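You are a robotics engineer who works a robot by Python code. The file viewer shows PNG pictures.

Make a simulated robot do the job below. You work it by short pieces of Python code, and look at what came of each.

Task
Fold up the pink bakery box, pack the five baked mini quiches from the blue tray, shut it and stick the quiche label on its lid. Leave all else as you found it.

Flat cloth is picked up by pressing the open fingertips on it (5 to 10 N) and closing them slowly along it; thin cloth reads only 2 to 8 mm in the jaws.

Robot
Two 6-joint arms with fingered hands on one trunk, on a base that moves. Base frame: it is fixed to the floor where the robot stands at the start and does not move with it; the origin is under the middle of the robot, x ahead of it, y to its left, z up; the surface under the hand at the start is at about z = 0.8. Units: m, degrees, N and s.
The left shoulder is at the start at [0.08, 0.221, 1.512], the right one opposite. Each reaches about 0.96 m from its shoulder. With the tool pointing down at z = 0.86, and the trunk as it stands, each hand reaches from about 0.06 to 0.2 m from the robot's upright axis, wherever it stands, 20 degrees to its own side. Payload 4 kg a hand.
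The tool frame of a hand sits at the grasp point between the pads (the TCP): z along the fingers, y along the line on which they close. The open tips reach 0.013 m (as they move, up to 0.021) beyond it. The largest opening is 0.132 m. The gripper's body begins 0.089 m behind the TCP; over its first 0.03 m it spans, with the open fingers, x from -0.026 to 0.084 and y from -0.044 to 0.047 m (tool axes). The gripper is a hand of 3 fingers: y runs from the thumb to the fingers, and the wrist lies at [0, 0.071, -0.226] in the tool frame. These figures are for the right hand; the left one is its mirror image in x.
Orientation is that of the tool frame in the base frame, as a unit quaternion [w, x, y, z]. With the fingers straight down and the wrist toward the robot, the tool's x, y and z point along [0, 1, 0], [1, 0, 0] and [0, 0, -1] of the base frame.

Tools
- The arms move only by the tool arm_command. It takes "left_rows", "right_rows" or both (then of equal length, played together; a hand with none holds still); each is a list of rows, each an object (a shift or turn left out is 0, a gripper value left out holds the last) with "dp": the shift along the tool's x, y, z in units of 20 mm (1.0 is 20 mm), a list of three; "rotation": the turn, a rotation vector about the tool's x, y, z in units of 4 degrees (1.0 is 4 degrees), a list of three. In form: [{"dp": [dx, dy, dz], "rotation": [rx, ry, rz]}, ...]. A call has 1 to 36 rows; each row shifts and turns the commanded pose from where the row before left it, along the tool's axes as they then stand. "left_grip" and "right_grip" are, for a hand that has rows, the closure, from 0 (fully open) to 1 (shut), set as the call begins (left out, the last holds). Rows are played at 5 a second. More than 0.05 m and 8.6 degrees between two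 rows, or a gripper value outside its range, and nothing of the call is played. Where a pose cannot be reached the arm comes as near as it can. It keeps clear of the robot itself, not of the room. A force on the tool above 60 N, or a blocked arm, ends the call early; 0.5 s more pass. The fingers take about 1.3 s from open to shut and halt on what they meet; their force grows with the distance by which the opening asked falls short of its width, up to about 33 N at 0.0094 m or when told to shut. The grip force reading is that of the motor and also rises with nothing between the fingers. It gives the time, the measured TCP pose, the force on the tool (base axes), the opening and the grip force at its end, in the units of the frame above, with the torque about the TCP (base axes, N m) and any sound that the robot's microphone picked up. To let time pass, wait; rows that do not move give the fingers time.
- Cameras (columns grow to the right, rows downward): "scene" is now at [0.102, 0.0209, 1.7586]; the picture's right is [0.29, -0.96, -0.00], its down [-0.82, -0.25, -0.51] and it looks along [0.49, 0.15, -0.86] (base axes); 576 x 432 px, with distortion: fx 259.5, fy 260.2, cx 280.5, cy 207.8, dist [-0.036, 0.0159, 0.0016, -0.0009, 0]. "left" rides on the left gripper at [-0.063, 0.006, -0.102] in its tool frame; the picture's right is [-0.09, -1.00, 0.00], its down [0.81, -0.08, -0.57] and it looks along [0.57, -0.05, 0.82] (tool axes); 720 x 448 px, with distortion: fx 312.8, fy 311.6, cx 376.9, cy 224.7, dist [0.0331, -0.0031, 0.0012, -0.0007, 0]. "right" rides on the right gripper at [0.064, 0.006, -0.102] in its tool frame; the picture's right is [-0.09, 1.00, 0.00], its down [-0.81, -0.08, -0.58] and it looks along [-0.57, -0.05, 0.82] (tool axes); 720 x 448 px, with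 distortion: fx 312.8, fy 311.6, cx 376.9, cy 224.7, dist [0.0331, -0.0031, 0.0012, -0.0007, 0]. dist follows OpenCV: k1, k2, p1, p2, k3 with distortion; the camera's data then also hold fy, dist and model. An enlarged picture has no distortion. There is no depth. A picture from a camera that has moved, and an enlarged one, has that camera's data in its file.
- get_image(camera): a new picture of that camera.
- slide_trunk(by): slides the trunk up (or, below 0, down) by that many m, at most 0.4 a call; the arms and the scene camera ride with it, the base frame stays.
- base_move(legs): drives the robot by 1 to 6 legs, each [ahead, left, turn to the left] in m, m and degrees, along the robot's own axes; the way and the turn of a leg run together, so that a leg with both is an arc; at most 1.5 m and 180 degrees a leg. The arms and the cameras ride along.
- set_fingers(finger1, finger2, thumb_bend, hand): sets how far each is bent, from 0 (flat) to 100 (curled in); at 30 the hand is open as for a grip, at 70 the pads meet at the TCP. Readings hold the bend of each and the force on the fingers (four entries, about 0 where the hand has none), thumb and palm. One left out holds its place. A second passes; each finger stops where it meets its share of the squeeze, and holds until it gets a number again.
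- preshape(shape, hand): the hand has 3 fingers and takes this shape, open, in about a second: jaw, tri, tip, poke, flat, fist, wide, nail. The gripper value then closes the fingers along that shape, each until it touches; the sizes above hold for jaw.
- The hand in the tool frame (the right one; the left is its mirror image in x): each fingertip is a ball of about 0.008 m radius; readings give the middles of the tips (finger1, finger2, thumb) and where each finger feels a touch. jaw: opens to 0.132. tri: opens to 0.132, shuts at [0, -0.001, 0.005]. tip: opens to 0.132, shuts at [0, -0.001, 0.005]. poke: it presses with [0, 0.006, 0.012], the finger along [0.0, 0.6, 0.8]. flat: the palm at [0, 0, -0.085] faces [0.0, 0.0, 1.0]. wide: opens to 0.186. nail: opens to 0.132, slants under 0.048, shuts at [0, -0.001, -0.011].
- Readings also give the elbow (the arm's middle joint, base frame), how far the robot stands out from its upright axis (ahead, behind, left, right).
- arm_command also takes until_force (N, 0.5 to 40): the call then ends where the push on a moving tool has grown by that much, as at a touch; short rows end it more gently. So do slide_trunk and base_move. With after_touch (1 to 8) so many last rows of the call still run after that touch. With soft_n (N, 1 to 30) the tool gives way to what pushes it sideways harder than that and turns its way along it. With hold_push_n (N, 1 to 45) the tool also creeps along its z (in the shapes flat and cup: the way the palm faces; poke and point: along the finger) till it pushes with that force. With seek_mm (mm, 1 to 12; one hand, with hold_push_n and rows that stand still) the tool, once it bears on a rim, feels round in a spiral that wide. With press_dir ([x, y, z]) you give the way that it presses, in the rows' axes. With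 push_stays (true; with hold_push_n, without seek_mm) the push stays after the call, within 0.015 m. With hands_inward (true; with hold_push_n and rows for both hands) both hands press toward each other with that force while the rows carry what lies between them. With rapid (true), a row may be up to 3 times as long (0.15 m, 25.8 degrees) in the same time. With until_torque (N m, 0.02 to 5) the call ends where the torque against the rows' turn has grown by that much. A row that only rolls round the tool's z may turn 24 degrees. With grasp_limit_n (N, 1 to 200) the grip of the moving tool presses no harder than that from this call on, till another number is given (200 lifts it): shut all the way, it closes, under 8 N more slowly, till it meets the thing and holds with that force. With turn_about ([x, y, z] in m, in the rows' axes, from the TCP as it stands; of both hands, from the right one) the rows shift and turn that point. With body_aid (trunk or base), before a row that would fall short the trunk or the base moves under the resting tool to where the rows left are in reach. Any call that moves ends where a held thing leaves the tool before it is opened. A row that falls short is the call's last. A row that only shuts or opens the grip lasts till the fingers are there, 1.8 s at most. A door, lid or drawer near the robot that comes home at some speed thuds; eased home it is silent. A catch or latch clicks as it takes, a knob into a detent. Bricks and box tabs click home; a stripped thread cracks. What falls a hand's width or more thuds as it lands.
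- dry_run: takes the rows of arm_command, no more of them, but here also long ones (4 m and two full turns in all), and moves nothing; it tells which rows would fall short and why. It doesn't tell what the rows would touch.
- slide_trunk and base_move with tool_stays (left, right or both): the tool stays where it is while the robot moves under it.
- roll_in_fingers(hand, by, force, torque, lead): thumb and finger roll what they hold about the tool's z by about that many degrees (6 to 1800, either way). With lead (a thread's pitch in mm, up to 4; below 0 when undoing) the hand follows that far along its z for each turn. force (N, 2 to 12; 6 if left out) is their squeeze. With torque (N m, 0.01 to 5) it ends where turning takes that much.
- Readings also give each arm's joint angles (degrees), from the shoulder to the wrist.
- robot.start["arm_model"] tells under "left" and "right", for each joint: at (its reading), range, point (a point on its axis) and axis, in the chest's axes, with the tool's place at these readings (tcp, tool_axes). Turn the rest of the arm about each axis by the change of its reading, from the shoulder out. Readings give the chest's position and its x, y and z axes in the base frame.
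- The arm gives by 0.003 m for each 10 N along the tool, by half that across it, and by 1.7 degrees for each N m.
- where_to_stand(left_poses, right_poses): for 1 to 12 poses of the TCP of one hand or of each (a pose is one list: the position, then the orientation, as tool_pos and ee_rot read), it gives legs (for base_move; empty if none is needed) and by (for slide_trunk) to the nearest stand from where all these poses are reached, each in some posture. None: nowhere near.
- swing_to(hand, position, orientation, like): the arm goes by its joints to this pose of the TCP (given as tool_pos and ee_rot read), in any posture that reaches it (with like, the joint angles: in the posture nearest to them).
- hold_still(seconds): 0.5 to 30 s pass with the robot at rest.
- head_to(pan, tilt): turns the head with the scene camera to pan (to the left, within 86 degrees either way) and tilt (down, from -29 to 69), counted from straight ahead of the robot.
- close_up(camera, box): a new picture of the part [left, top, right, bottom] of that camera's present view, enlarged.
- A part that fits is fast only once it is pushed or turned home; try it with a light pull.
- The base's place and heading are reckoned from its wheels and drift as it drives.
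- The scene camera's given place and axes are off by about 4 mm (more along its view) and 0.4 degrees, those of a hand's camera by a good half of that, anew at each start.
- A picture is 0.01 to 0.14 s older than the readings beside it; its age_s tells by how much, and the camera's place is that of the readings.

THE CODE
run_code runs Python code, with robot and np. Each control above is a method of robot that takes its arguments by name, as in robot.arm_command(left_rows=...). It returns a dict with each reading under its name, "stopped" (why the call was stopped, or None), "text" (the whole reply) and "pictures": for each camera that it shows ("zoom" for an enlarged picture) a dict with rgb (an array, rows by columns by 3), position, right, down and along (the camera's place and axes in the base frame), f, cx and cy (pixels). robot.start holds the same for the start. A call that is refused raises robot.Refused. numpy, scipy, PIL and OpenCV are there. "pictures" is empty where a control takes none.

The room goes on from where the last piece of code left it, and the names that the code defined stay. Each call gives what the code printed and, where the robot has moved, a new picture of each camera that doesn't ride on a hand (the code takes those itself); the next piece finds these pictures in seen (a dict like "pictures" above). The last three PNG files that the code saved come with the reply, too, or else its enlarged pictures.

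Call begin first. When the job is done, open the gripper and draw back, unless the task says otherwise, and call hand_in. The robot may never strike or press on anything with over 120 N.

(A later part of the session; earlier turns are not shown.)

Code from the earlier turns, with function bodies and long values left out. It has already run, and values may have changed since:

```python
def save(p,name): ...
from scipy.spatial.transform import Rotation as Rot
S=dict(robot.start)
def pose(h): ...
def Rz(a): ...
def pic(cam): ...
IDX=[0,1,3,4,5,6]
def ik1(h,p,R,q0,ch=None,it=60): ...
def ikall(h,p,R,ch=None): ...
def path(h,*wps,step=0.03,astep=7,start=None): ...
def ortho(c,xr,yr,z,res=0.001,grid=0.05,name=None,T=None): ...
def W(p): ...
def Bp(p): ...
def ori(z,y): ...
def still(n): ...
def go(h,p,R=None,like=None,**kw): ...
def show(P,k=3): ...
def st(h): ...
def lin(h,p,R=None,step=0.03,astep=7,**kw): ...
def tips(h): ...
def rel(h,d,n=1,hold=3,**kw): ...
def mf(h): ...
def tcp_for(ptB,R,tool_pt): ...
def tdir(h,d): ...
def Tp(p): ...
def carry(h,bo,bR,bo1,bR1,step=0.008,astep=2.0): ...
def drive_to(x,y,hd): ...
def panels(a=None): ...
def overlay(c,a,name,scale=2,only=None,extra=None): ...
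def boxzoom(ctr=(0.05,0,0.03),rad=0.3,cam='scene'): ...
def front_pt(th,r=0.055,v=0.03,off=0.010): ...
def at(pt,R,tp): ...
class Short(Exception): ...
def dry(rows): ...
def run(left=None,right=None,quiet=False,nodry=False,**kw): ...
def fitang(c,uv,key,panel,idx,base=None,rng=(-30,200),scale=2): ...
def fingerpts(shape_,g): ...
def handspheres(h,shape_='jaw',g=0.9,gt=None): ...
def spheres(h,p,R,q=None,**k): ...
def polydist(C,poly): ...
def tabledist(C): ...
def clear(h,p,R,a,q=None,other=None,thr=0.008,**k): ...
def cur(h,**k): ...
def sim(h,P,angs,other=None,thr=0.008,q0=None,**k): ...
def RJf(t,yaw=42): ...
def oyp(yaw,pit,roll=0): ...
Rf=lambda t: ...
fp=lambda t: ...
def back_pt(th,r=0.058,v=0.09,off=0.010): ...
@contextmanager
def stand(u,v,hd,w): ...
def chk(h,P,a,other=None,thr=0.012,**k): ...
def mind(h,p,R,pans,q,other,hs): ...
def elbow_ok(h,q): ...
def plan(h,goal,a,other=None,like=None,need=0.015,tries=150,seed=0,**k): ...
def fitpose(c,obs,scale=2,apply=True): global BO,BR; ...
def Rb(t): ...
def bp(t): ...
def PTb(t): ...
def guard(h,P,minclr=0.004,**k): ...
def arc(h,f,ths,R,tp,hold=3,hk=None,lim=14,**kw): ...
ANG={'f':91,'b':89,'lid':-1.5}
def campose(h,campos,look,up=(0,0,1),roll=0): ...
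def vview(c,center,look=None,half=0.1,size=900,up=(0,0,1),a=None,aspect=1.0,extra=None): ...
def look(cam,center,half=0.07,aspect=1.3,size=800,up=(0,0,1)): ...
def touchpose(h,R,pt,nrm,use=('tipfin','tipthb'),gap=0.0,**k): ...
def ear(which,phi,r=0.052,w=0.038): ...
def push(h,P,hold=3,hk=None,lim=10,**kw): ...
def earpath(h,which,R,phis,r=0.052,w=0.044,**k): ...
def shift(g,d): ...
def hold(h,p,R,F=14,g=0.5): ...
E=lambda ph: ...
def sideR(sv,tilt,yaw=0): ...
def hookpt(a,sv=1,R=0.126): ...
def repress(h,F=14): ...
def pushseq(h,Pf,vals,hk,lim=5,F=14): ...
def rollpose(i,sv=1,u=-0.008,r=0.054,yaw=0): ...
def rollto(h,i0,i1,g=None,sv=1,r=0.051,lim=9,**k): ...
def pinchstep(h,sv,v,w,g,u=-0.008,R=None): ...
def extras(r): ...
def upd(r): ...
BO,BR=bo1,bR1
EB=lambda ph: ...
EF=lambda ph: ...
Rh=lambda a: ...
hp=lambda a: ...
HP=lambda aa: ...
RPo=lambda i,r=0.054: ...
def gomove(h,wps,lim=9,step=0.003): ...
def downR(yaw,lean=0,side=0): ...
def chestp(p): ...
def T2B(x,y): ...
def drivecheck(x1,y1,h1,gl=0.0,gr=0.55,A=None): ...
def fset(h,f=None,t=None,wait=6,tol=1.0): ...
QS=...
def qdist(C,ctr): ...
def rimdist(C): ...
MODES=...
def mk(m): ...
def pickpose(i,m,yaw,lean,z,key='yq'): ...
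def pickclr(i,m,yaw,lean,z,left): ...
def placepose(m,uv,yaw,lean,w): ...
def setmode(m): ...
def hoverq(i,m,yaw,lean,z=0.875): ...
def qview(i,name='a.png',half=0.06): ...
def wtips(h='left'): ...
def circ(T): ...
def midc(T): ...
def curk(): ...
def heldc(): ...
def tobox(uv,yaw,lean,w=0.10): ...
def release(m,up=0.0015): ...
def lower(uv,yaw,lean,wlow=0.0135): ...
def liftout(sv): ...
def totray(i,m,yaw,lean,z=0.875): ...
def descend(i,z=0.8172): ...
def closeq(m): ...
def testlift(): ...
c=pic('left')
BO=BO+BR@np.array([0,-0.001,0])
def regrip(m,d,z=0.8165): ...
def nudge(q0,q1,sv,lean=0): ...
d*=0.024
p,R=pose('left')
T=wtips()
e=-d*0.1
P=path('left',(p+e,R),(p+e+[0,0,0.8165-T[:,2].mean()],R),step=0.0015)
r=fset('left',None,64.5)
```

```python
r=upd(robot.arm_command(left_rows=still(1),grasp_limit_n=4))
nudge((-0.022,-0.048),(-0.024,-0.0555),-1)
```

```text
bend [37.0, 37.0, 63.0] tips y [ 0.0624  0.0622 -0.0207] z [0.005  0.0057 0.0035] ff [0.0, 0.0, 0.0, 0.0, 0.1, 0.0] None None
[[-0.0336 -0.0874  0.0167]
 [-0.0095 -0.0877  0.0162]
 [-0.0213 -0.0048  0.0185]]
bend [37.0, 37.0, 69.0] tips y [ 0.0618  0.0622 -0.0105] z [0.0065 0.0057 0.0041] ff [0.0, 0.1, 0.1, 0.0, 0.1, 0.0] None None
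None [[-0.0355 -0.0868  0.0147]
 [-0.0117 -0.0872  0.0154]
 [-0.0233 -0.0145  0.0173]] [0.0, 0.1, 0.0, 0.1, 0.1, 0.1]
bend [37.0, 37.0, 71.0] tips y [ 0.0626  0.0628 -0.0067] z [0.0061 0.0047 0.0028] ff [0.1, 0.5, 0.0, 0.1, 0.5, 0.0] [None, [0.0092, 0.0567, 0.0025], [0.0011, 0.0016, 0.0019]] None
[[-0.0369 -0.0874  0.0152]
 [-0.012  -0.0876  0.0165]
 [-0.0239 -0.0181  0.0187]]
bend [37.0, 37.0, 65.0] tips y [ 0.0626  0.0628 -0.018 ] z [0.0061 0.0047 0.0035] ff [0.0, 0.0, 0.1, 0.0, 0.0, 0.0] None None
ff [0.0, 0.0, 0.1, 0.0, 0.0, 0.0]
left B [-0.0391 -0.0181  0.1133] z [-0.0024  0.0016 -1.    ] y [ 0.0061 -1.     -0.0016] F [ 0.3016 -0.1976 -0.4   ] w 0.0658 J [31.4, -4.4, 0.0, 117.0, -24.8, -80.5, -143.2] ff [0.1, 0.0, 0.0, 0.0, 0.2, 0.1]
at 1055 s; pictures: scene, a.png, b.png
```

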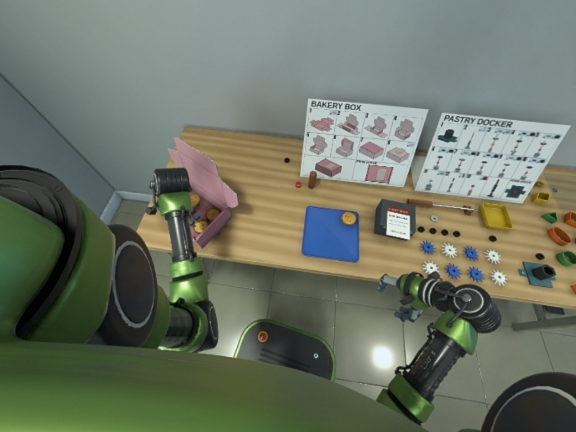

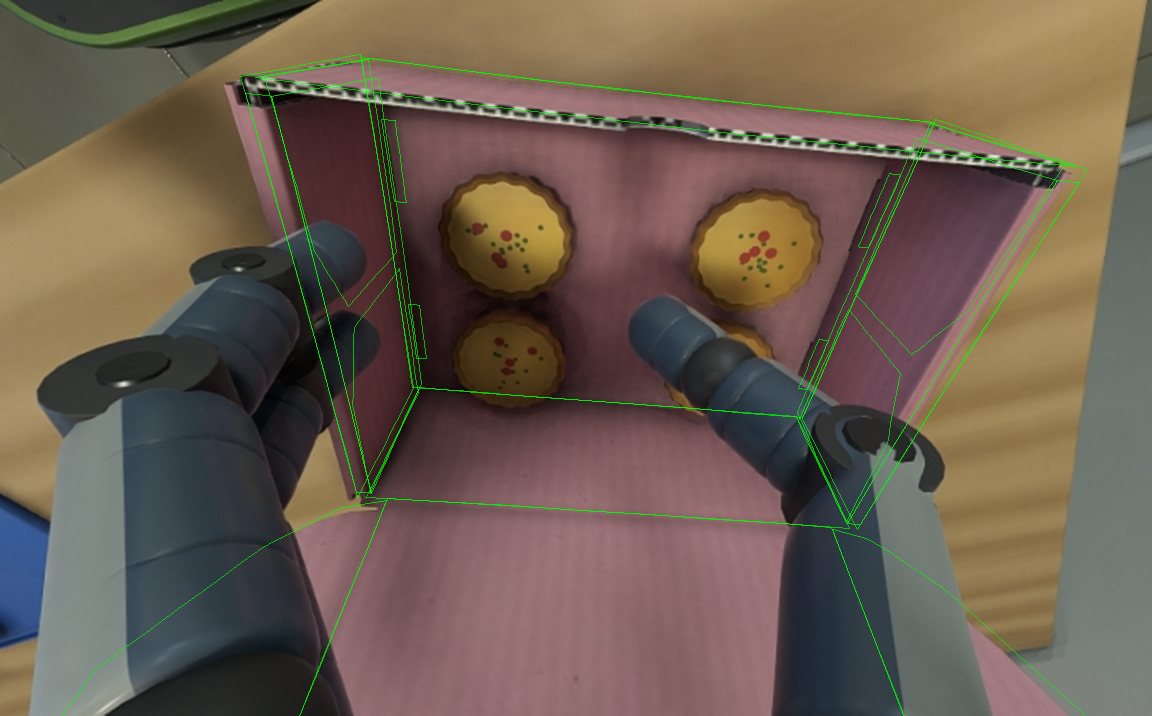

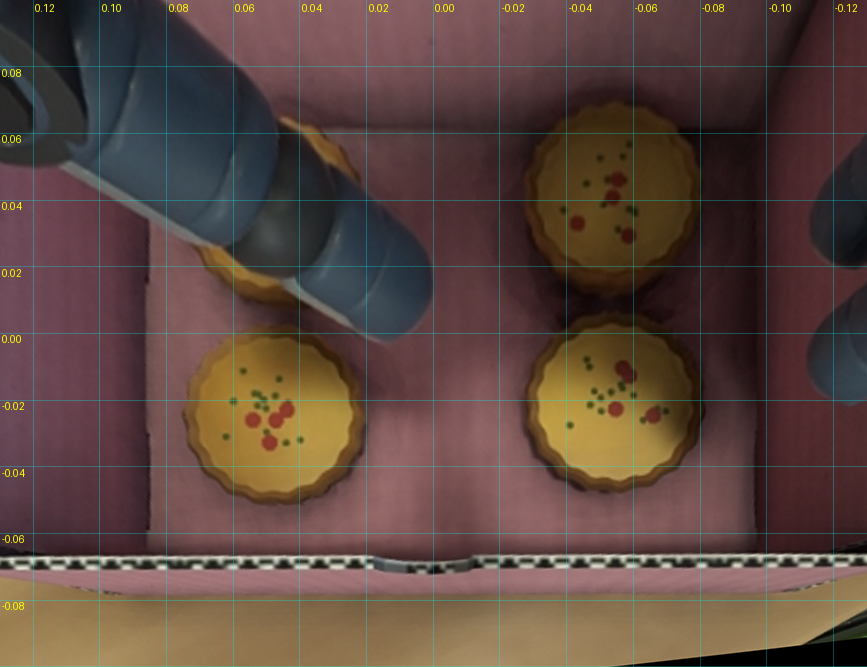

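```python
BO=BO+BR@np.array([0,-0.0032,0]); BR=BR@Rz(0.3)
MODES['c']=dict(t=45.5,f=58,yq=-0.0105,yh=-0.0152)
p,R=pose('left')
run(left=path('left',(W([-0.05,-0.08,0.13]),R),(W([-0.03,-0.27,0.15]),downR(-120,0)),step=0.035),quiet=True)
for yaw in(-190,-195,-200,-210):
    p1,R1=pickpose(1,'c',yaw,0,0.93); print(yaw,[np.round(s[IDX]).astype(int).tolist() for s in ikall('left',p1,R1)],pickclr(1,'c',yaw,0,0.817,[]))
p1,R1=pickpose(1,'c',-198,0,0.93)
P=plan('left',(np.array([0.52,0.2,0.96]),R1),ANG,cur('right',g=0.55),like=[-14,13,0,82,23,-61,156],need=0.05,**curk())
for p,R in P[::4]: print(np.round(p,2),np.round(R[:,2],2))
```

```text
-190 [] (np.float64(2.1), 1000, np.float64(3.4))
-195 [] (np.float64(3.2), 1000, np.float64(3.4))
-200 [[-29, 23, 85, 7, -69, 169]] (np.float64(3.8), 1000, np.float64(3.4))
-210 [[-27, 23, 84, 15, -71, 158]] (np.float64(1.9), 1000, np.float64(3.4))
plan left try 0 rows 41 q1 [-23.  -6. 126.   9. -82. 168.] end clearance 0.119
[0.44 0.36 0.95] [ 0.06 -0.08 -0.99]
[0.48 0.31 0.96] [ 0.3  -0.34 -0.89]
[0.53 0.27 0.99] [ 0.55 -0.46 -0.7 ]
[0.57 0.26 1.02] [ 0.77 -0.42 -0.48]
[0.6  0.27 1.04] [ 0.91 -0.25 -0.32]
[0.62 0.29 1.05] [ 0.96  0.   -0.27]
[0.62 0.31 1.04] [ 0.9   0.25 -0.35]
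[0.61 0.31 1.01] [ 0.74  0.4  -0.53]
[0.58 0.29 0.99] [ 0.51  0.41 -0.75]
[0.55 0.26 0.96] [ 0.25  0.27 -0.93]
[0.52 0.2  0.96] [-0. -0. -1.]
at 1057 s; pictures: scene
```

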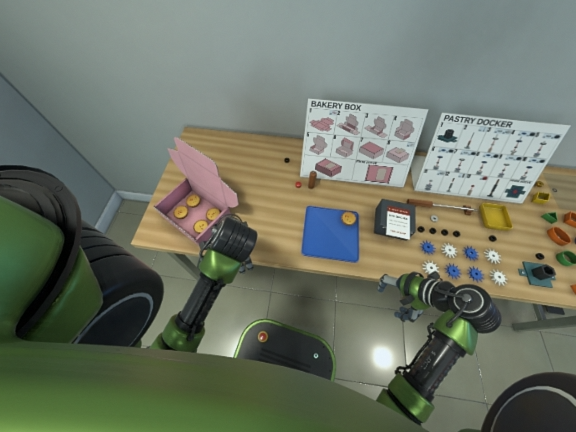

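```python
p1,R1=pickpose(1,'c',-205,0,0.93)
P=plan('left',(np.array([0.52,0.2,0.96]),R1),ANG,cur('right',g=0.55),like=[-14,13,0,82,23,-61,156],need=0.05,**curk()); run(left=P,quiet=True); st('left')
setmode('c'); hoverq(1,'c',-205,0); qview(1); save(pic('left'),'b.png')
```

```text
plan left try 0 rows 40 q1 [-21.  -5. 126.  14. -83. 161.] end clearance 0.119
left B [ 0.1187 -0.394   0.1584] z [-0.0027  0.0057 -1.    ] y [-0.9042  0.427   0.0049] F [-0.0774  0.1844 -0.3   ] w 0.0658 J [-22.2, -6.1, 0.0, 126.6, 13.8, -83.0, 160.8] ff [0.1, 0.0, 0.1, 0.0, 0.1, 0.0]
bend [57.0, 57.0, 45.0] tips y [ 0.0296  0.0306 -0.0492] z [0.005  0.0057 0.0038] ff [0.0, 0.0, 0.0, 0.0, 0.0, 0.0] None None
[57.0, 57.0, 45.0] fingers
([], array([-27.8148,  21.6514,   0.    ,  77.6615,  11.8724, -61.066 , 161.7891]))
left B [ 0.3207 -0.4652  0.0802] z [-0.0029 -0.0056 -1.    ] y [-0.9061  0.423   0.0003] F [-0.4554  0.568  -1.    ] w 0.0655 J [-28.6, 21.8, 0.0, 77.9, 11.5, -61.1, 162.8] ff [0.0, 0.0, 0.0, 0.1, 0.0, 0.0]
at 1072 s; pictures: scene, a.png, b.png
```

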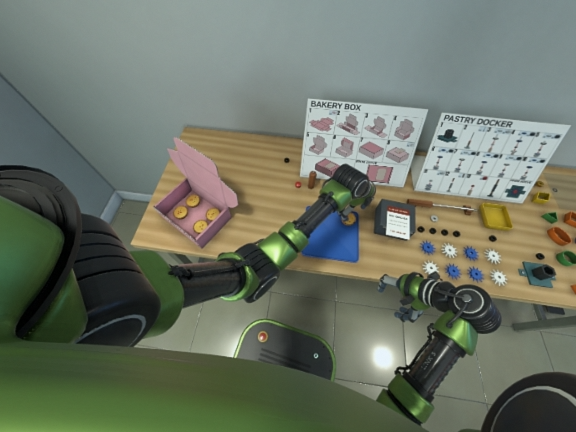

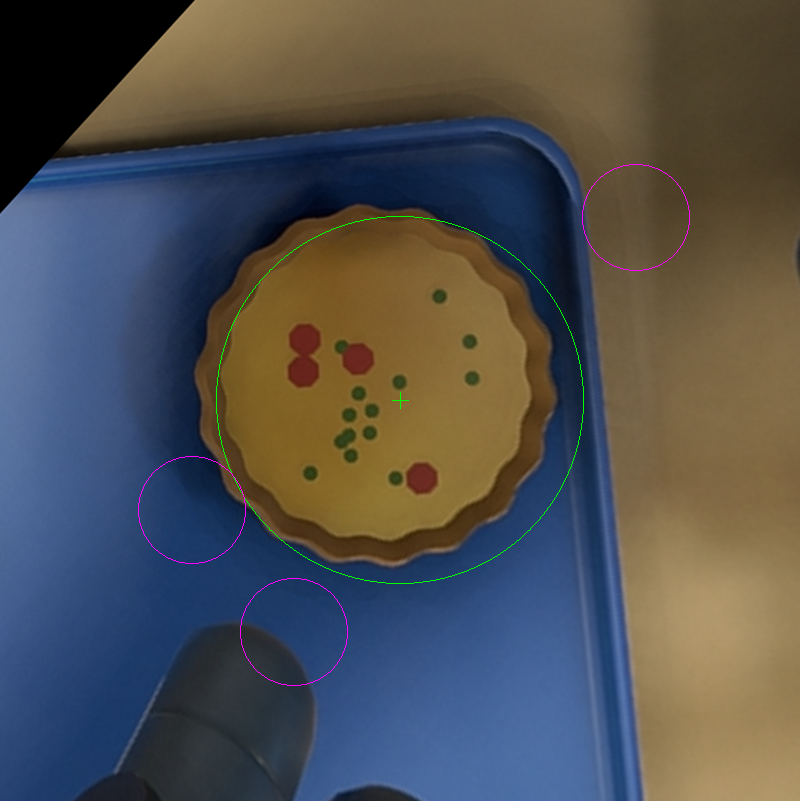

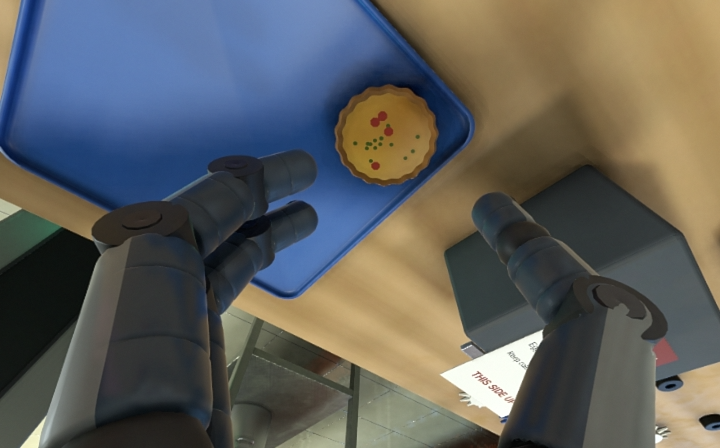

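```python
QS[1]=QS[1]+[0.002,0.0033]; descend(1,0.8175)
for f in(61,63,64.5,66,67,68):
    r=fset('left',f,None)
    if S['left_finger forces'][4]>2.0: break
print(wtips()); save(pic('left'),'a.png')
```

```text
centre err [-0.0009 -0.0034] gap 0.005558425138765359
None
[[0.6654 0.0969 0.8177]
 [0.6471 0.0816 0.8172]
 [0.7093 0.0303 0.819 ]] (array([0.6821, 0.0604]), np.float64(0.04055842513876536)) [0.0, 0.0, 0.0, 0.1, 0.1, 0.0] [-0.05, -0.37, -0.03]
bend [61.0, 61.0, 45.0] tips y [ 0.0226  0.0229 -0.0492] z [0.0052 0.0049 0.0038] ff [0.1, 0.1, 0.0, 0.1, 0.0, 0.1] None None
bend [63.0, 63.0, 45.0] tips y [ 0.0195  0.0195 -0.0492] z [0.0046 0.0053 0.0038] ff [0.0, 0.2, 0.0, 0.0, 0.1, 0.0] None None
bend [64.0, 64.0, 45.0] tips y [ 0.017   0.0178 -0.0513] z [0.0053 0.0056 0.0035] ff [0.1, 0.8, 0.0, 0.1, 0.9, 0.0] [None, [0.0097, 0.0122, 0.0037], [0.0025, -0.0429, 0.0025]] None
bend [65.0, 63.0, 45.0] tips y [ 0.0171  0.0187 -0.0513] z [0.0053 0.0067 0.0035] ff [0.4, 0.6, 0.0, 0.0, 0.8, 0.1] [None, [0.0098, 0.0123, 0.0045], [0.002, -0.0426, 0.0032]] None
bend [65.0, 64.0, 45.0] tips y [ 0.0171  0.0175 -0.0513] z [0.0053 0.006  0.0035] ff [0.5, 0.6, 0.0, 0.0, 0.9, 0.1] [[-0.0079, 0.0111, 0.0027], [0.0101, 0.0116, 0.0033], [0.001, -0.0423, 0.0035]] None
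bend [65.0, 63.0, 45.0] tips y [ 0.0171  0.0199 -0.0506] z [0.0053 0.0061 0.0048] ff [0.4, 0.6, 0.0, 0.1, 1.2, 0.0] [[-0.0081, 0.0108, 0.0031], [0.01, 0.0119, 0.004], [0.0012, -0.0428, 0.0025]] None
[[0.6733 0.0875 0.8174]
 [0.654  0.0739 0.8168]
 [0.7102 0.0296 0.818 ]]
at 1087 s; pictures: scene, a.png
```

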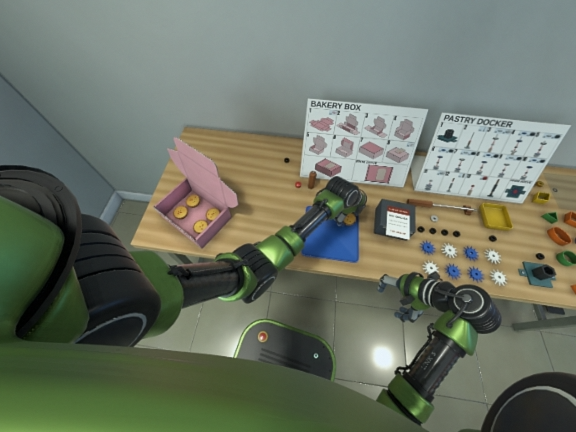

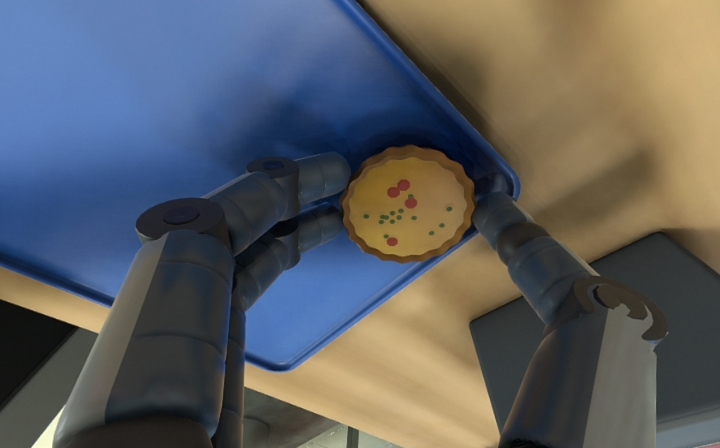

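```python
r=upd(robot.arm_command(left_rows=still(2),grasp_limit_n=4)); print(S['left_finger forces'],S['left_grip_force'])
if S['left_finger forces'][4]<2: r=fset('left',67,48)
print(wtips(),S['left_grip_force']); save(pic('left'),'a.png')
```

```text
[0.5, 0.0, 0.0, 0.0, 0.3, 0.0] 0.4
bend [65.0, 64.0, 48.0] tips y [ 0.0153  0.0178 -0.0483] z [0.0067 0.006  0.0033] ff [1.9, 1.3, 0.0, 0.0, 3.4, 0.0] [[-0.0092, 0.0102, 0.0047], [0.0103, 0.0131, 0.0044], [0.0005, -0.0417, 0.0015]] None
[[0.6745 0.0862 0.8161]
 [0.6551 0.072  0.817 ]
 [0.7086 0.0313 0.8196]] 3.5
at 1090 s; pictures: scene, a.png
```

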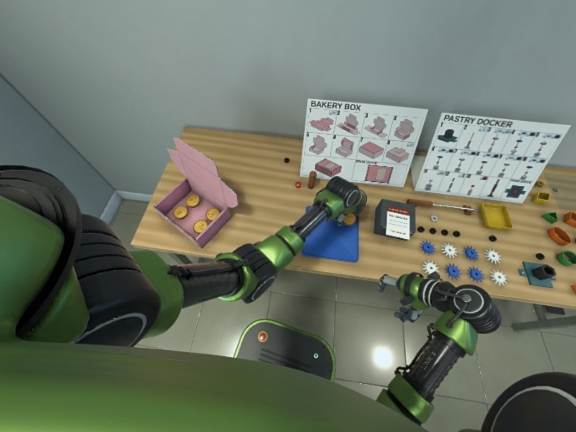

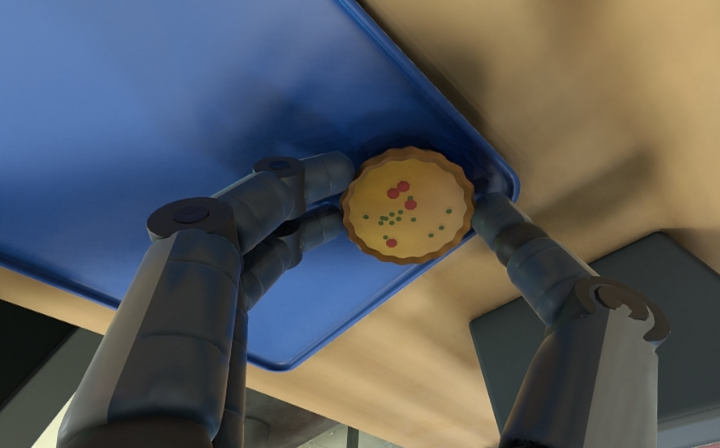

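```python
testlift(); tobox((0.008,0.0),-180,0)
c=pic('left'); overlay(c,ANG,'a.png',scale=1.6)
im=ortho(c,(-0.1,0.1),(-0.13,0.13),0.021,res=0.0003,grid=0.02,name='b.png',T=(BO,BR)); print(heldc(),tips('left'))
```

```text
ff [2.0, 1.5, 0.0, 0.1, 3.4, 0.0] [-0.01, 0.02, -0.66]
ff [1.9, 1.4, 0.0, 0.0, 3.3, 0.1]
[] [ 43.8987   3.2614   0.     106.6532  34.8613 -89.2569 123.293 ]
Traceback (most recent call last):
  File "code167", line 2, in <module>
    testlift(); tobox((0.008,0.0),-180,0)
                ~~~~~^^^^^^^^^^^^^^^^^^^^
  File "code142", line 15, in tobox
    run(left=P+[P[-1]]*2,quiet=True); st('left')
    ~~~^^^^^^^^^^^^^^^^^^^^^^^^^^^^^
  File "code40", line 17, in run
    if 'fall short' in t: raise Short(t)
                          ^^^^^^^^^^^^^^
Short: left hand would fall short: row 21, 22, 23 (row 21: the arm would meet the robot's body; short by 0.017 m and 1.0 degrees; another posture of the arm reaches the last pose; with body_aid the robot looks for a place from which the rows are in reach)
left fingertips at the last pose, as now bent (base frame): [[0.545, 0.629, 0.899], [0.533, 0.608, 0.899], [0.6, 0.593, 0.902]]
at 1093 s; pictures: scene, b.png
```

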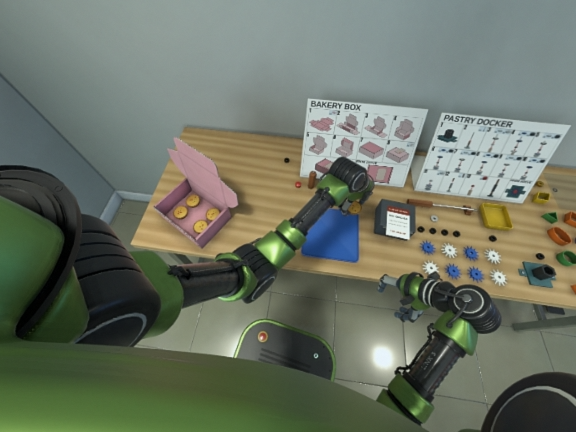

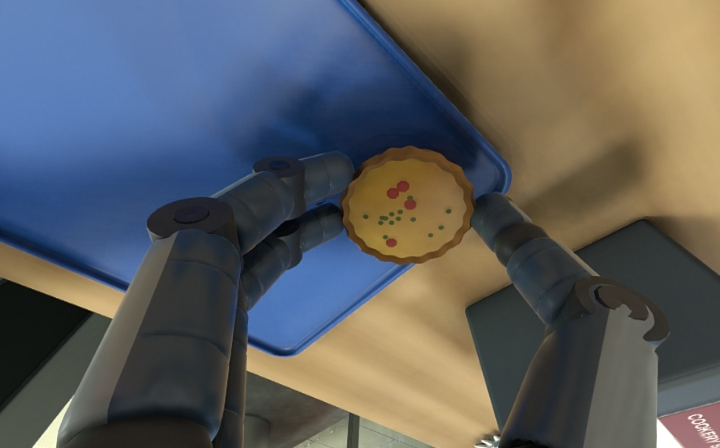

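```python
r=upd(robot.slide_trunk(by=0.06,tool_stays='left')); print(r['stopped']); st('left')
def tobox2(uv,yaw,w=0.10):
    p,R=pose('left'); hc=heldc(); R1=downR(yaw,0)
    Rm=Rot.from_matrix(R1@R.T).as_rotvec(); Rt=lambda t:Rot.from_rotvec(Rm*t).as_matrix()@R
    P=path('left',(W([0.11,-0.34,0.115]),Rt(0.3)),(W([-0.005,-0.22,0.115]),Rt(0.9)),(W([-0.012,-0.08,0.11]),R1),(W([uv[0],uv[1],w])-R1@hc,R1),step=0.022,astep=5)
    bad,q=chk('left',P,ANG,cur('right',g=0.55),thr=0.008,**curk()); print(bad,q)
    if bad: raise Short('path')
    run(left=P+[P[-1]]*2,quiet=True); st('left')
tobox2((0.006,0.0),-180)
c=pic('left'); overlay(c,ANG,'a.png',scale=1.6)
im=ortho(c,(-0.1,0.1),(-0.13,0.13),0.021,res=0.0003,grid=0.02,name='b.png',T=(BO,BR)); print(heldc(),tips('left'))
```

```text
None
left B [ 0.3154 -0.4515  0.1052] z [-0.0044 -0.007  -1.    ] y [-0.9061  0.423   0.001 ] F [ 0.2231 -0.0148 -0.8   ] w 0.0502 J [-27.3, 20.7, 0.0, 73.8, 13.0, -56.2, 160.1] ff [1.9, 1.5, 0.0, 0.0, 3.4, 0.0]
[] [ 44.0213   1.7251   0.      98.4672  35.3631 -81.363  117.5887]
Traceback (most recent call last):
  File "code168", line 10, in <module>
    tobox2((0.006,0.0),-180)
    ~~~~~~^^^^^^^^^^^^^^^^^^
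  File "code168", line 9, in tobox2
    run(left=P+[P[-1]]*2,quiet=True); st('left')
    ~~~^^^^^^^^^^^^^^^^^^^^^^^^^^^^^
  File "code40", line 17, in run
    if 'fall short' in t: raise Short(t)
                          ^^^^^^^^^^^^^^
Short: left hand would fall short: row 20, 21, 22, 23, 24, 25, 26, 27, 28, 29, 30 (row 20: the arm would meet the robot's body; short by 0.021 m and 0.0 degrees; another posture of the arm reaches the last pose; with body_aid the robot looks for a place from which the rows are in reach)
left fingertips at the last pose, as now bent (base frame): [[0.541, 0.628, 0.899], [0.53, 0.607, 0.899], [0.596, 0.592, 0.903]]
at 1095 s; pictures: scene
```

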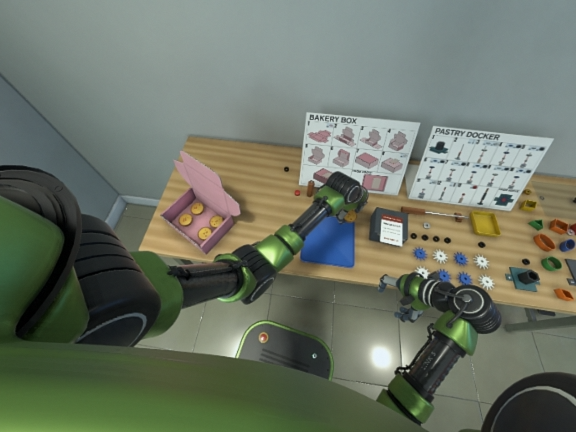

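```python
p,R=pose('left'); P=path('left',(W([0.16,-0.37,0.115]),downR(-200,0)),step=0.022); run(left=P,quiet=True)
r=upd(robot.base_move(legs=[[-0.09,0.0,0]],tool_stays='left')); print(r['stopped'],r['robot x, y, heading']); st('left')
r=upd(robot.slide_trunk(by=-0.05,tool_stays='left'))
cb=boxzoom((0,0,0.06),0.17); overlay(cb,ANG,'c.png',scale=2)
tobox2((0.002,0.0),-180)
c=pic('left'); overlay(c,ANG,'a.png',scale=1.6)
im=ortho(c,(-0.1,0.1),(-0.13,0.13),0.021,res=0.0003,grid=0.02,name='b.png',T=(BO,BR)); print(heldc(),tips('left'))
```

```text
None [0.0064, 0.1801, -3.9]
left B [ 0.1609 -0.3688  0.1151] z [ 0.0057 -0.0027 -1.    ] y [-0.9379  0.3469 -0.0063] F [ 0.0479 -0.6306 -0.3   ] w 0.0501 J [-14.8, 8.0, 0.0, 92.7, 17.3, -64.0, 153.3] ff [2.0, 1.4, 0.0, 0.0, 3.3, 0.0]
[] [ 36.5687  12.4995   0.      92.721   32.3804 -81.5025 126.4872]
left B [-0.013   0.0012  0.1034] z [-0.0033  0.0022 -1.    ] y [-1.     -0.0033  0.0033] F [ 0.7081 -0.1365 -0.1   ] w 0.0501 J [36.8, 11.7, 0.0, 94.2, 32.3, -82.1, 126.6] ff [2.0, 1.4, 0.0, 0.0, 3.2, 0.0]
[ 0.     -0.0147  0.0052] [[-0.0288  0.0132  0.0973]
 [-0.0308 -0.011   0.0974]
 [ 0.0353  0.0015  0.0999]]
at 1107 s; pictures: scene, c.png, a.png, b.png
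```

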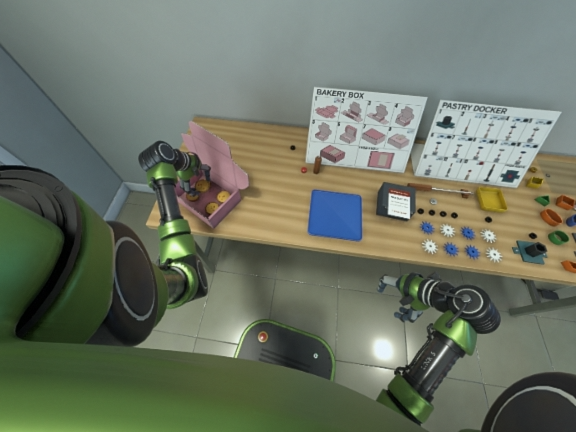

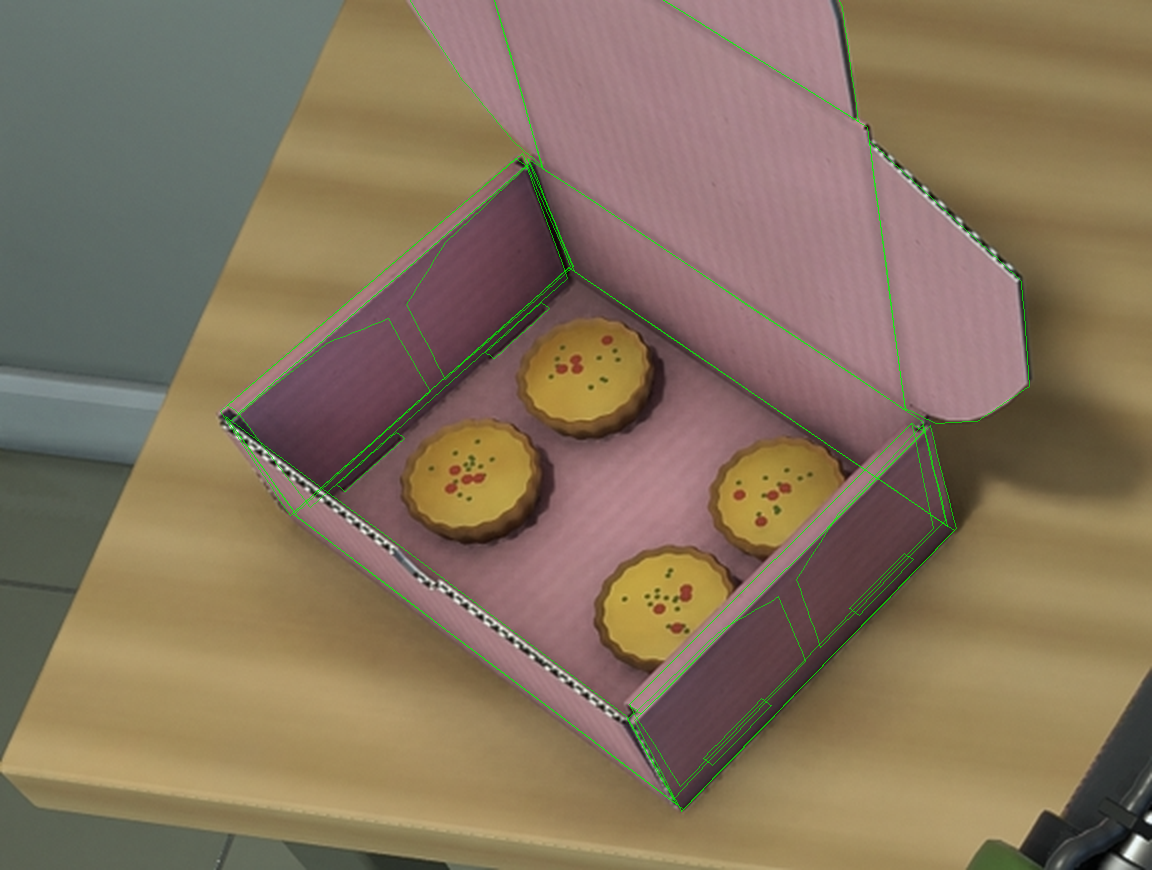

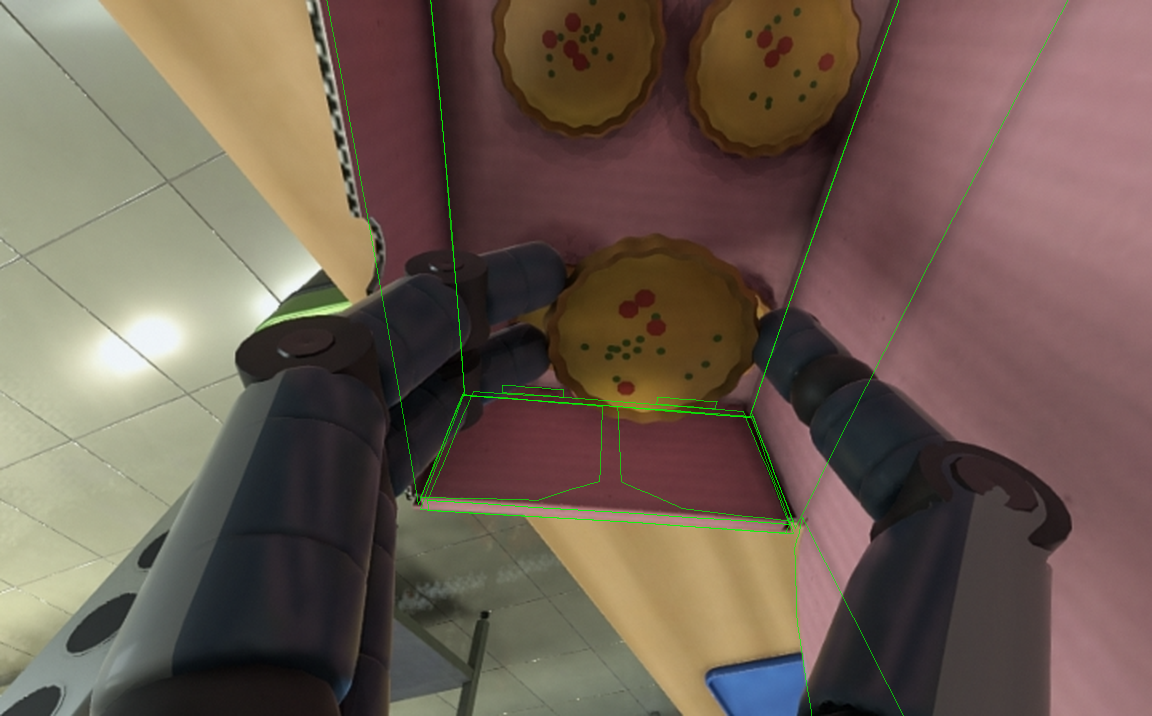

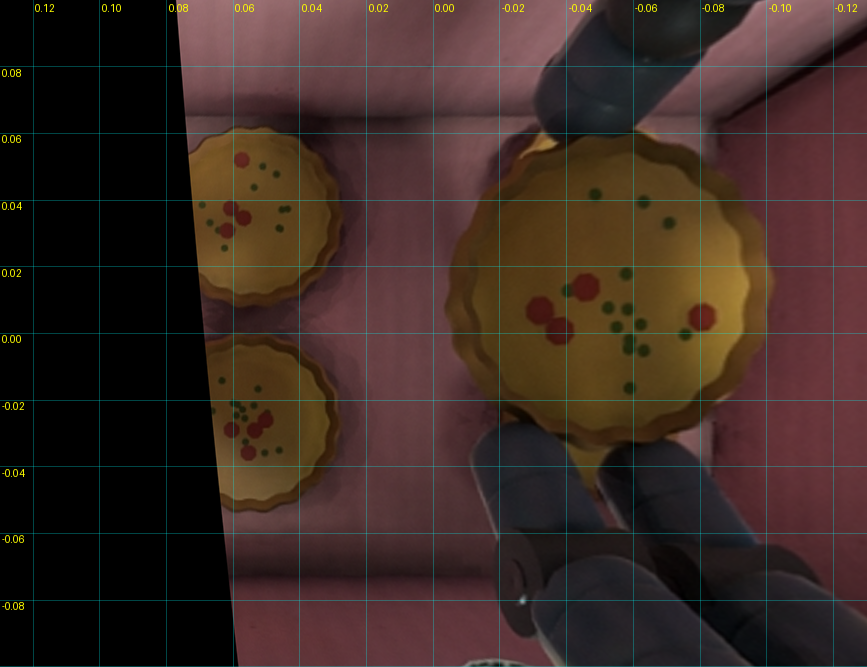

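```python
BO=BO+BR@np.array([-0.0025,0.002,0])
lower((0.0085,0.001),-180,0,wlow=0.0145); save(pic('left'),'a.png')
r=upd(robot.arm_command(left_rows=still(1),grasp_limit_n=8))
r=fset('left',60,45.5); save(pic('left'),'c.png')
```

```text
[]
[ 0.3   0.03 -0.15] [0.0259 0.0261 0.0295] [2.0, 1.5, 0.0, 0.0, 3.2, 0.0]
[ 0.22  0.22 -0.6 ] [0.0228 0.0232 0.0267] [2.0, 1.3, 0.0, 0.0, 3.2, 0.1]
[-0.17  0.31  0.04] [0.0193 0.0197 0.0232] [2.1, 1.2, 0.0, 0.0, 3.2, 0.0]
[ 0.22  0.21 -0.22] [0.017  0.0174 0.0209] [2.0, 1.3, 0.0, 0.0, 3.2, 0.0]
[ 0.05  0.18 -0.49] [0.0159 0.0163 0.0198] [2.0, 1.3, 0.1, 0.1, 3.3, 0.1]
[ 0.02 -0.45  0.8 ] [0.0154 0.0158 0.0193] [1.9, 1.1, 0.1, 0.0, 3.3, 0.0]
[[-0.0214  0.0095  0.0154]
 [-0.0242 -0.0147  0.0158]
 [ 0.0419 -0.003   0.0193]]
bend [60.0, 60.0, 45.0] tips y [ 0.0238  0.0245 -0.0514] z [0.0051 0.0044 0.0041] ff [0.0, 0.1, 0.1, 0.0, 0.2, 0.0] None None
at 1118 s; pictures: scene, a.png, c.png
```

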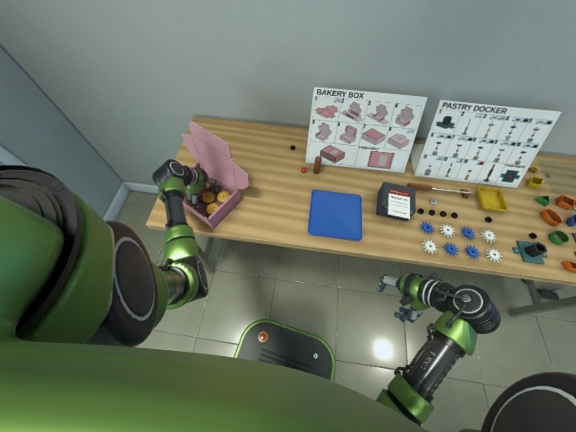

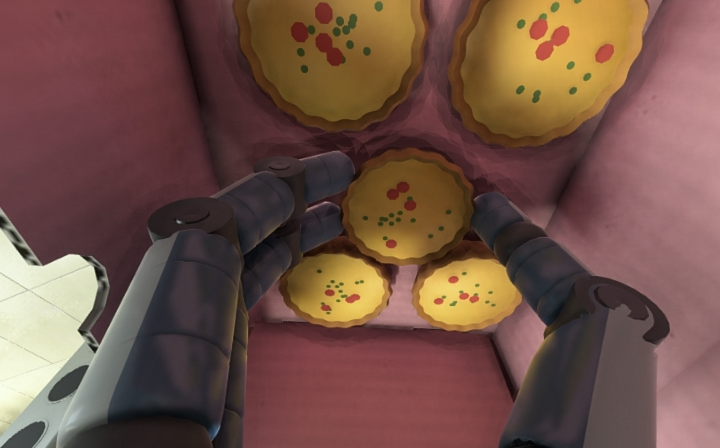

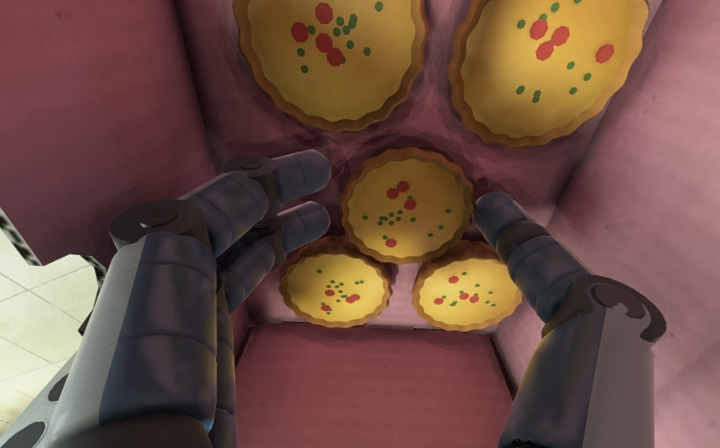

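```python
p,R=pose('left'); b=Bp(p)
P=path('left',(p+[0,0,0.02],R),step=0.003); run(left=P,quiet=True); print(S['left_finger forces'])
P=path('left',(W([b[0]-0.002,b[1],0.10]),R),(W([-0.03,b[1],0.125]),R),(W([-0.1,0.1,0.14]),R),step=0.02); print(chk('left',P,ANG,None,thr=0.004,**curk()))
run(left=P,quiet=True); st('left')
cb=boxzoom((0,0,0.06),0.17); overlay(cb,ANG,'c.png',scale=2)
```

```text
[0.0, 0.1, 0.0, 0.0, 0.0, 0.0]
([], array([ 51.782 ,  21.2319,   0.    ,  86.2203,  37.609 , -92.0465, 115.5288]))
left B [-0.0991  0.0969  0.1393] z [ 0.0016 -0.0083 -1.    ] y [-1.      0.0083 -0.0017] F [ 0.4905  0.6398 -0.8   ] w 0.0606 J [51.8, 20.3, 0.0, 87.9, 37.8, -92.6, 116.0] ff [0.0, 0.0, 0.0, 0.1, 0.0, 0.1]
at 1123 s; pictures: scene, c.png
```

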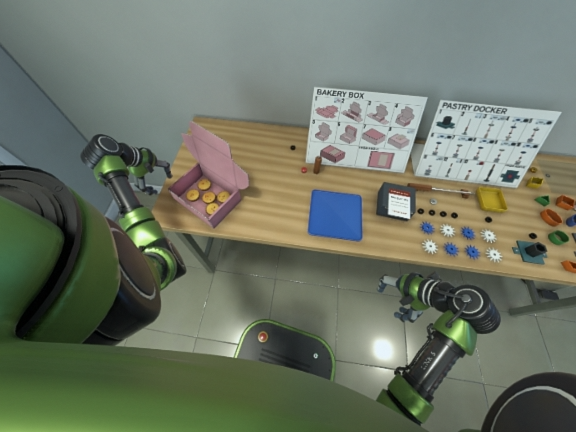

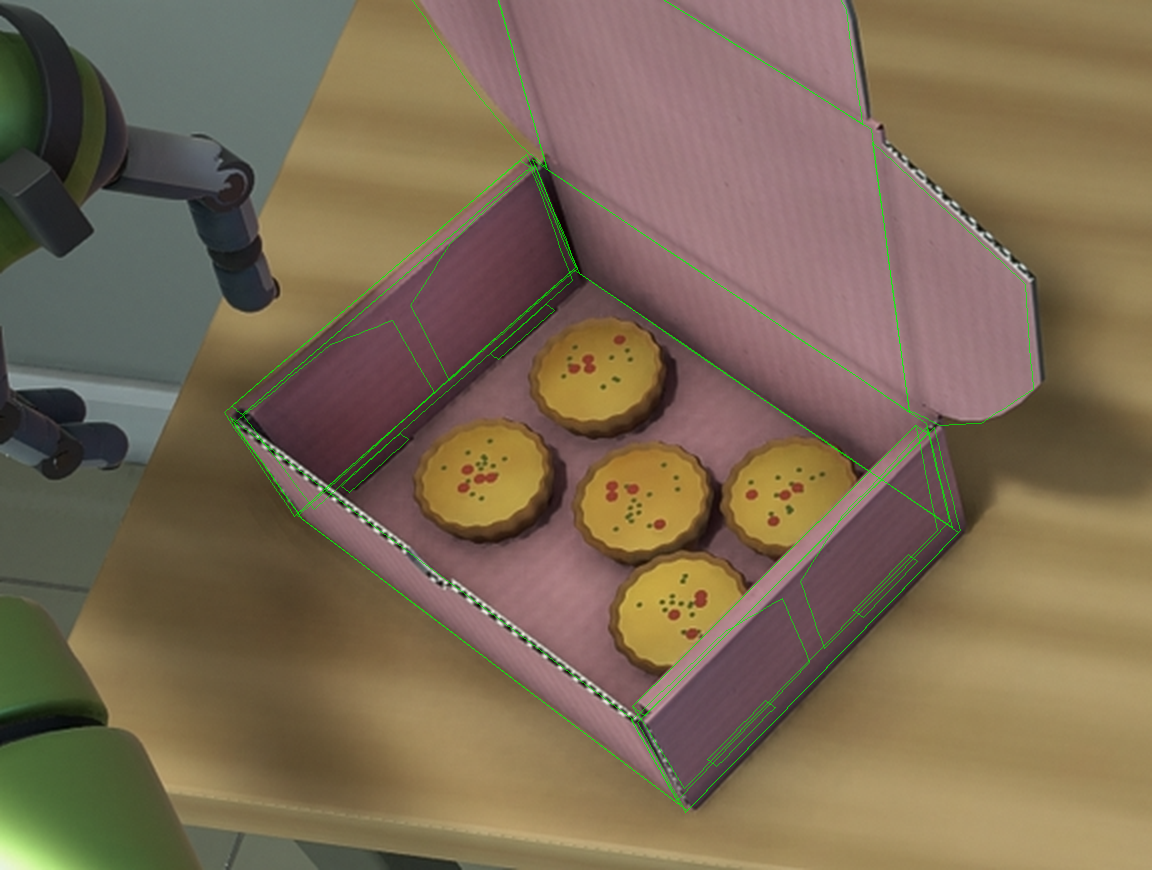

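```python
BO=BO+BR@np.array([0.002,-0.0025,0])
def PT(a,name): return panels(a)[name][0]
def fpt(a,name,x,y,off=0.0): return (PT(a,name)@np.array([x,y,0.001+off,1]))[:3]
def fdir(a,name,v): return PT(a,name)[:3,:3]@np.array(v,float)
TIP=np.array([0,0,0.004])
def tuckpose(th,lid=-5,v0=0.0,lead=0,back=0.0,x=0.354):
    a=dict(ANG,lid=lid,tuck=th); a2=dict(a,tuck=th+lead)
    R=ori(fdir(a2,'tuck',[-1,0,0]),fdir(a2,'tuck',[0,0,1]))
    return (W(fpt(a,'tuck',x,v0))-R@(TIP+[0,0,back]),R)
def dustpose(sv,th,lid=-5,lead=0,pitch=15,back=0.0,s=0.10,d=0.051):
    n='dL' if sv>0 else 'dR'; a=dict(ANG,lid=lid,**{n:th}); a2=dict(a,**{n:th+lead}); t=np.radians(pitch)
    R=ori(fdir(a2,n,[-np.sin(t),-sv*np.cos(t),0]),fdir(a2,n,[0,0,1]))
    return (W(fpt(a,n,0.151+s,sv*(0.097+d)))-R@(TIP+[0,0,back]),R)
def track(h,Ps,q0,angs=None,other=None,thr=0.012,**k):
    q=np.array(q0,float); out=[]
    for i,(p,R) in enumerate(Ps):
        q,e=ik1(h,p,R,q); out.append(q)
        print('  ',h[0],i,Bp(p),np.round(q[IDX]).astype(int),'UNREACH' if e>2e-3 else '',clear(h,p,R,angs[i],q,other[i] if other else None,thr,**k) if angs else '')
    return out
ths=np.arange(0,101,20)
for u,v,hd,w in((-0.5,0,0,0.72),):
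  with stand(u,v,hd,w):
    Ps=[tuckpose(t,lead=12-0.24*t) for t in ths]
    for q in ikall('left',*Ps[0]):
        print('tuck'); track('left',Ps,q,[dict(ANG,tuck=t) for t in ths],g=0.97)
    tt=np.arange(0,91,15)
    Ps=[dustpose(1,t,lead=8-0.27*t) for t in tt]; Pr=[dustpose(-1,t,lead=8-0.27*t) for t in tt]
    for q in ikall('left',*Ps[0]):
        print('dust'); track('left',Ps,q,[dict(ANG,tuck=65,dL=t,dR=t) for t in tt],[spheres('right',*x,g=0.97) for x in Pr],g=0.97)
```

```text
tuck
   l 0 [0.0966 0.     0.281 ] [ -27   19   98  -20  -74 -155]  tipthb/tuck:-2 tipfin/tuck:-1 thb2/tuck:0 fin2/tuck:3
   l 1 [0.0769 0.     0.2793] [ -32    8  107  -32  -61 -147]  tipthb/tuck:-2 tipfin/tuck:-1 thb2/tuck:1 fin2/tuck:3
   l 2 [0.0589 0.     0.271 ] [ -37   -2  109  -53  -47 -129]  tipthb/tuck:-2 tipfin/tuck:-1 thb2/tuck:1 fin2/tuck:3
   l 3 [ 0.0448 -0.      0.2571] [-42  -8 103 -87 -42 -96]  tipthb/tuck:-2 tipfin/tuck:-1 thb2/tuck:2 fin2/tuck:3
   l 4 [0.0362 0.     0.2393] [ -44   -9   91 -120  -50  -64]  tipthb/tuck:-2 tipfin/tuck:-1 fin2/tuck:2 thb2/tuck:2
   l 5 [0.0341 0.     0.2196] [ -44   -4   71 -141  -69  -44]  tipthb/tuck:-2 tipfin/tuck:-1 fin2/tuck:2 thb2/tuck:3
tuck
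   l 0 [0.0966 0.     0.281 ] [-27  19  98 160  74  25]  tipthb/tuck:-2 tipfin/tuck:-1 thb2/tuck:0 fin2/tuck:3
   l 1 [0.0769 0.     0.2793] [-32   8 107 148  61  33]  tipthb/tuck:-2 tipfin/tuck:-1 thb2/tuck:1 fin2/tuck:3
   l 2 [0.0589 0.     0.271 ] [-37  -2 109 127  47  51]  tipthb/tuck:-2 tipfin/tuck:-1 thb2/tuck:1 fin2/tuck:3
   l 3 [ 0.0448 -0.      0.2571] [-42  -8 103  93  42  84]  tipthb/tuck:-2 tipfin/tuck:-1 thb2/tuck:2 fin2/tuck:3
   l 4 [0.0362 0.     0.2393] [-44  -9  91  60  50 116]  tipthb/tuck:-2 tipfin/tuck:-1 fin2/tuck:2 thb2/tuck:2
   l 5 [0.0341 0.     0.2196] [-44  -4  71  39  69 136]  tipthb/tuck:-2 tipfin/tuck:-1 fin2/tuck:2 thb2/tuck:3
dust
   l 0 [0.0868 0.1518 0.1756] [ 18  12  64  80 -58 167]  tipthb/dL:-2 tipfin/dL:-2 thb2/dL:1 fin2/dL:3
   l 1 [0.0729 0.1499 0.177 ] [ 17   2  77  78 -47 172] UNREACH tipthb/dL:-2 tipfin/dL:-1 thb2/dL:1 fin2/dL:3
   l 2 [0.06   0.1445 0.1782] [ 14  -6  87  73 -33 172] UNREACH tipthb/dL:-2 tipfin/dL:-1 thb2/dL:2 fin2/dL:3
   l 3 [0.0489 0.136  0.1793] [  8 -13  94  61 -18 172] UNREACH tipthb/dL:-2 tipfin/dL:-1 thb2/dL:2 fin2/dL:2
   l 4 [0.0403 0.1249 0.1801] [  5 -16 109   7 -20 172] UNREACH tipthb/dL:-2 tipfin/dL:-2 fin2/dL:2 thb2/dL:2
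   l 5 [0.0349 0.112  0.1806] [-13 -11 122 -37 -46 172] UNREACH tipfin/dL:-2 tipthb/dL:-2 fin2/dL:1 thb2/dL:3
   l 6 [0.0329 0.0981 0.1808] [-25  -3 119 -55 -65 172] UNREACH tipfin/dL:-2 tipthb/dL:-2 fin2/dL:1 thb2/dL:3
dust
   l 0 [0.0868 0.1518 0.1756] [  18   12   64 -100   58  -13]  tipthb/dL:-2 tipfin/dL:-2 thb2/dL:1 fin2/dL:3
   l 1 [0.0729 0.1499 0.177 ] [  17    2   77 -102   47   -6]  tipthb/dL:-2 tipfin/dL:-1 thb2/dL:1 fin2/dL:3
   l 2 [0.06   0.1445 0.1782] [  14   -6   87 -107   33    1]  tipthb/dL:-2 tipfin/dL:-1 thb2/dL:2 fin2/dL:3
   l 3 [0.0489 0.136  0.1793] [   7  -13   94 -120   17   17]  tipthb/dL:-2 tipfin/dL:-1 thb2/dL:2 fin2/dL:2
   l 4 [0.0403 0.1249 0.1801] [   0  -17   98 -164    8   96] UNREACH tipthb/dL:-2 tipfin/dL:-2 fin2/dL:2 thb2/dL:2
   l 5 [0.0349 0.112  0.1806] [  -6  -19  103 -164   22  141] UNREACH tipfin/dL:-2 tipthb/dL:-2 fin2/dL:1 thb2/dL:3
   l 6 [0.0329 0.0981 0.1808] [ -22  -21  121 -164   54  141] UNREACH tipfin/dL:-2 tipthb/dL:-2 fin2/dL:1 thb2/dL:3
at 1123 s; pictures: none, as the robot has not moved
```

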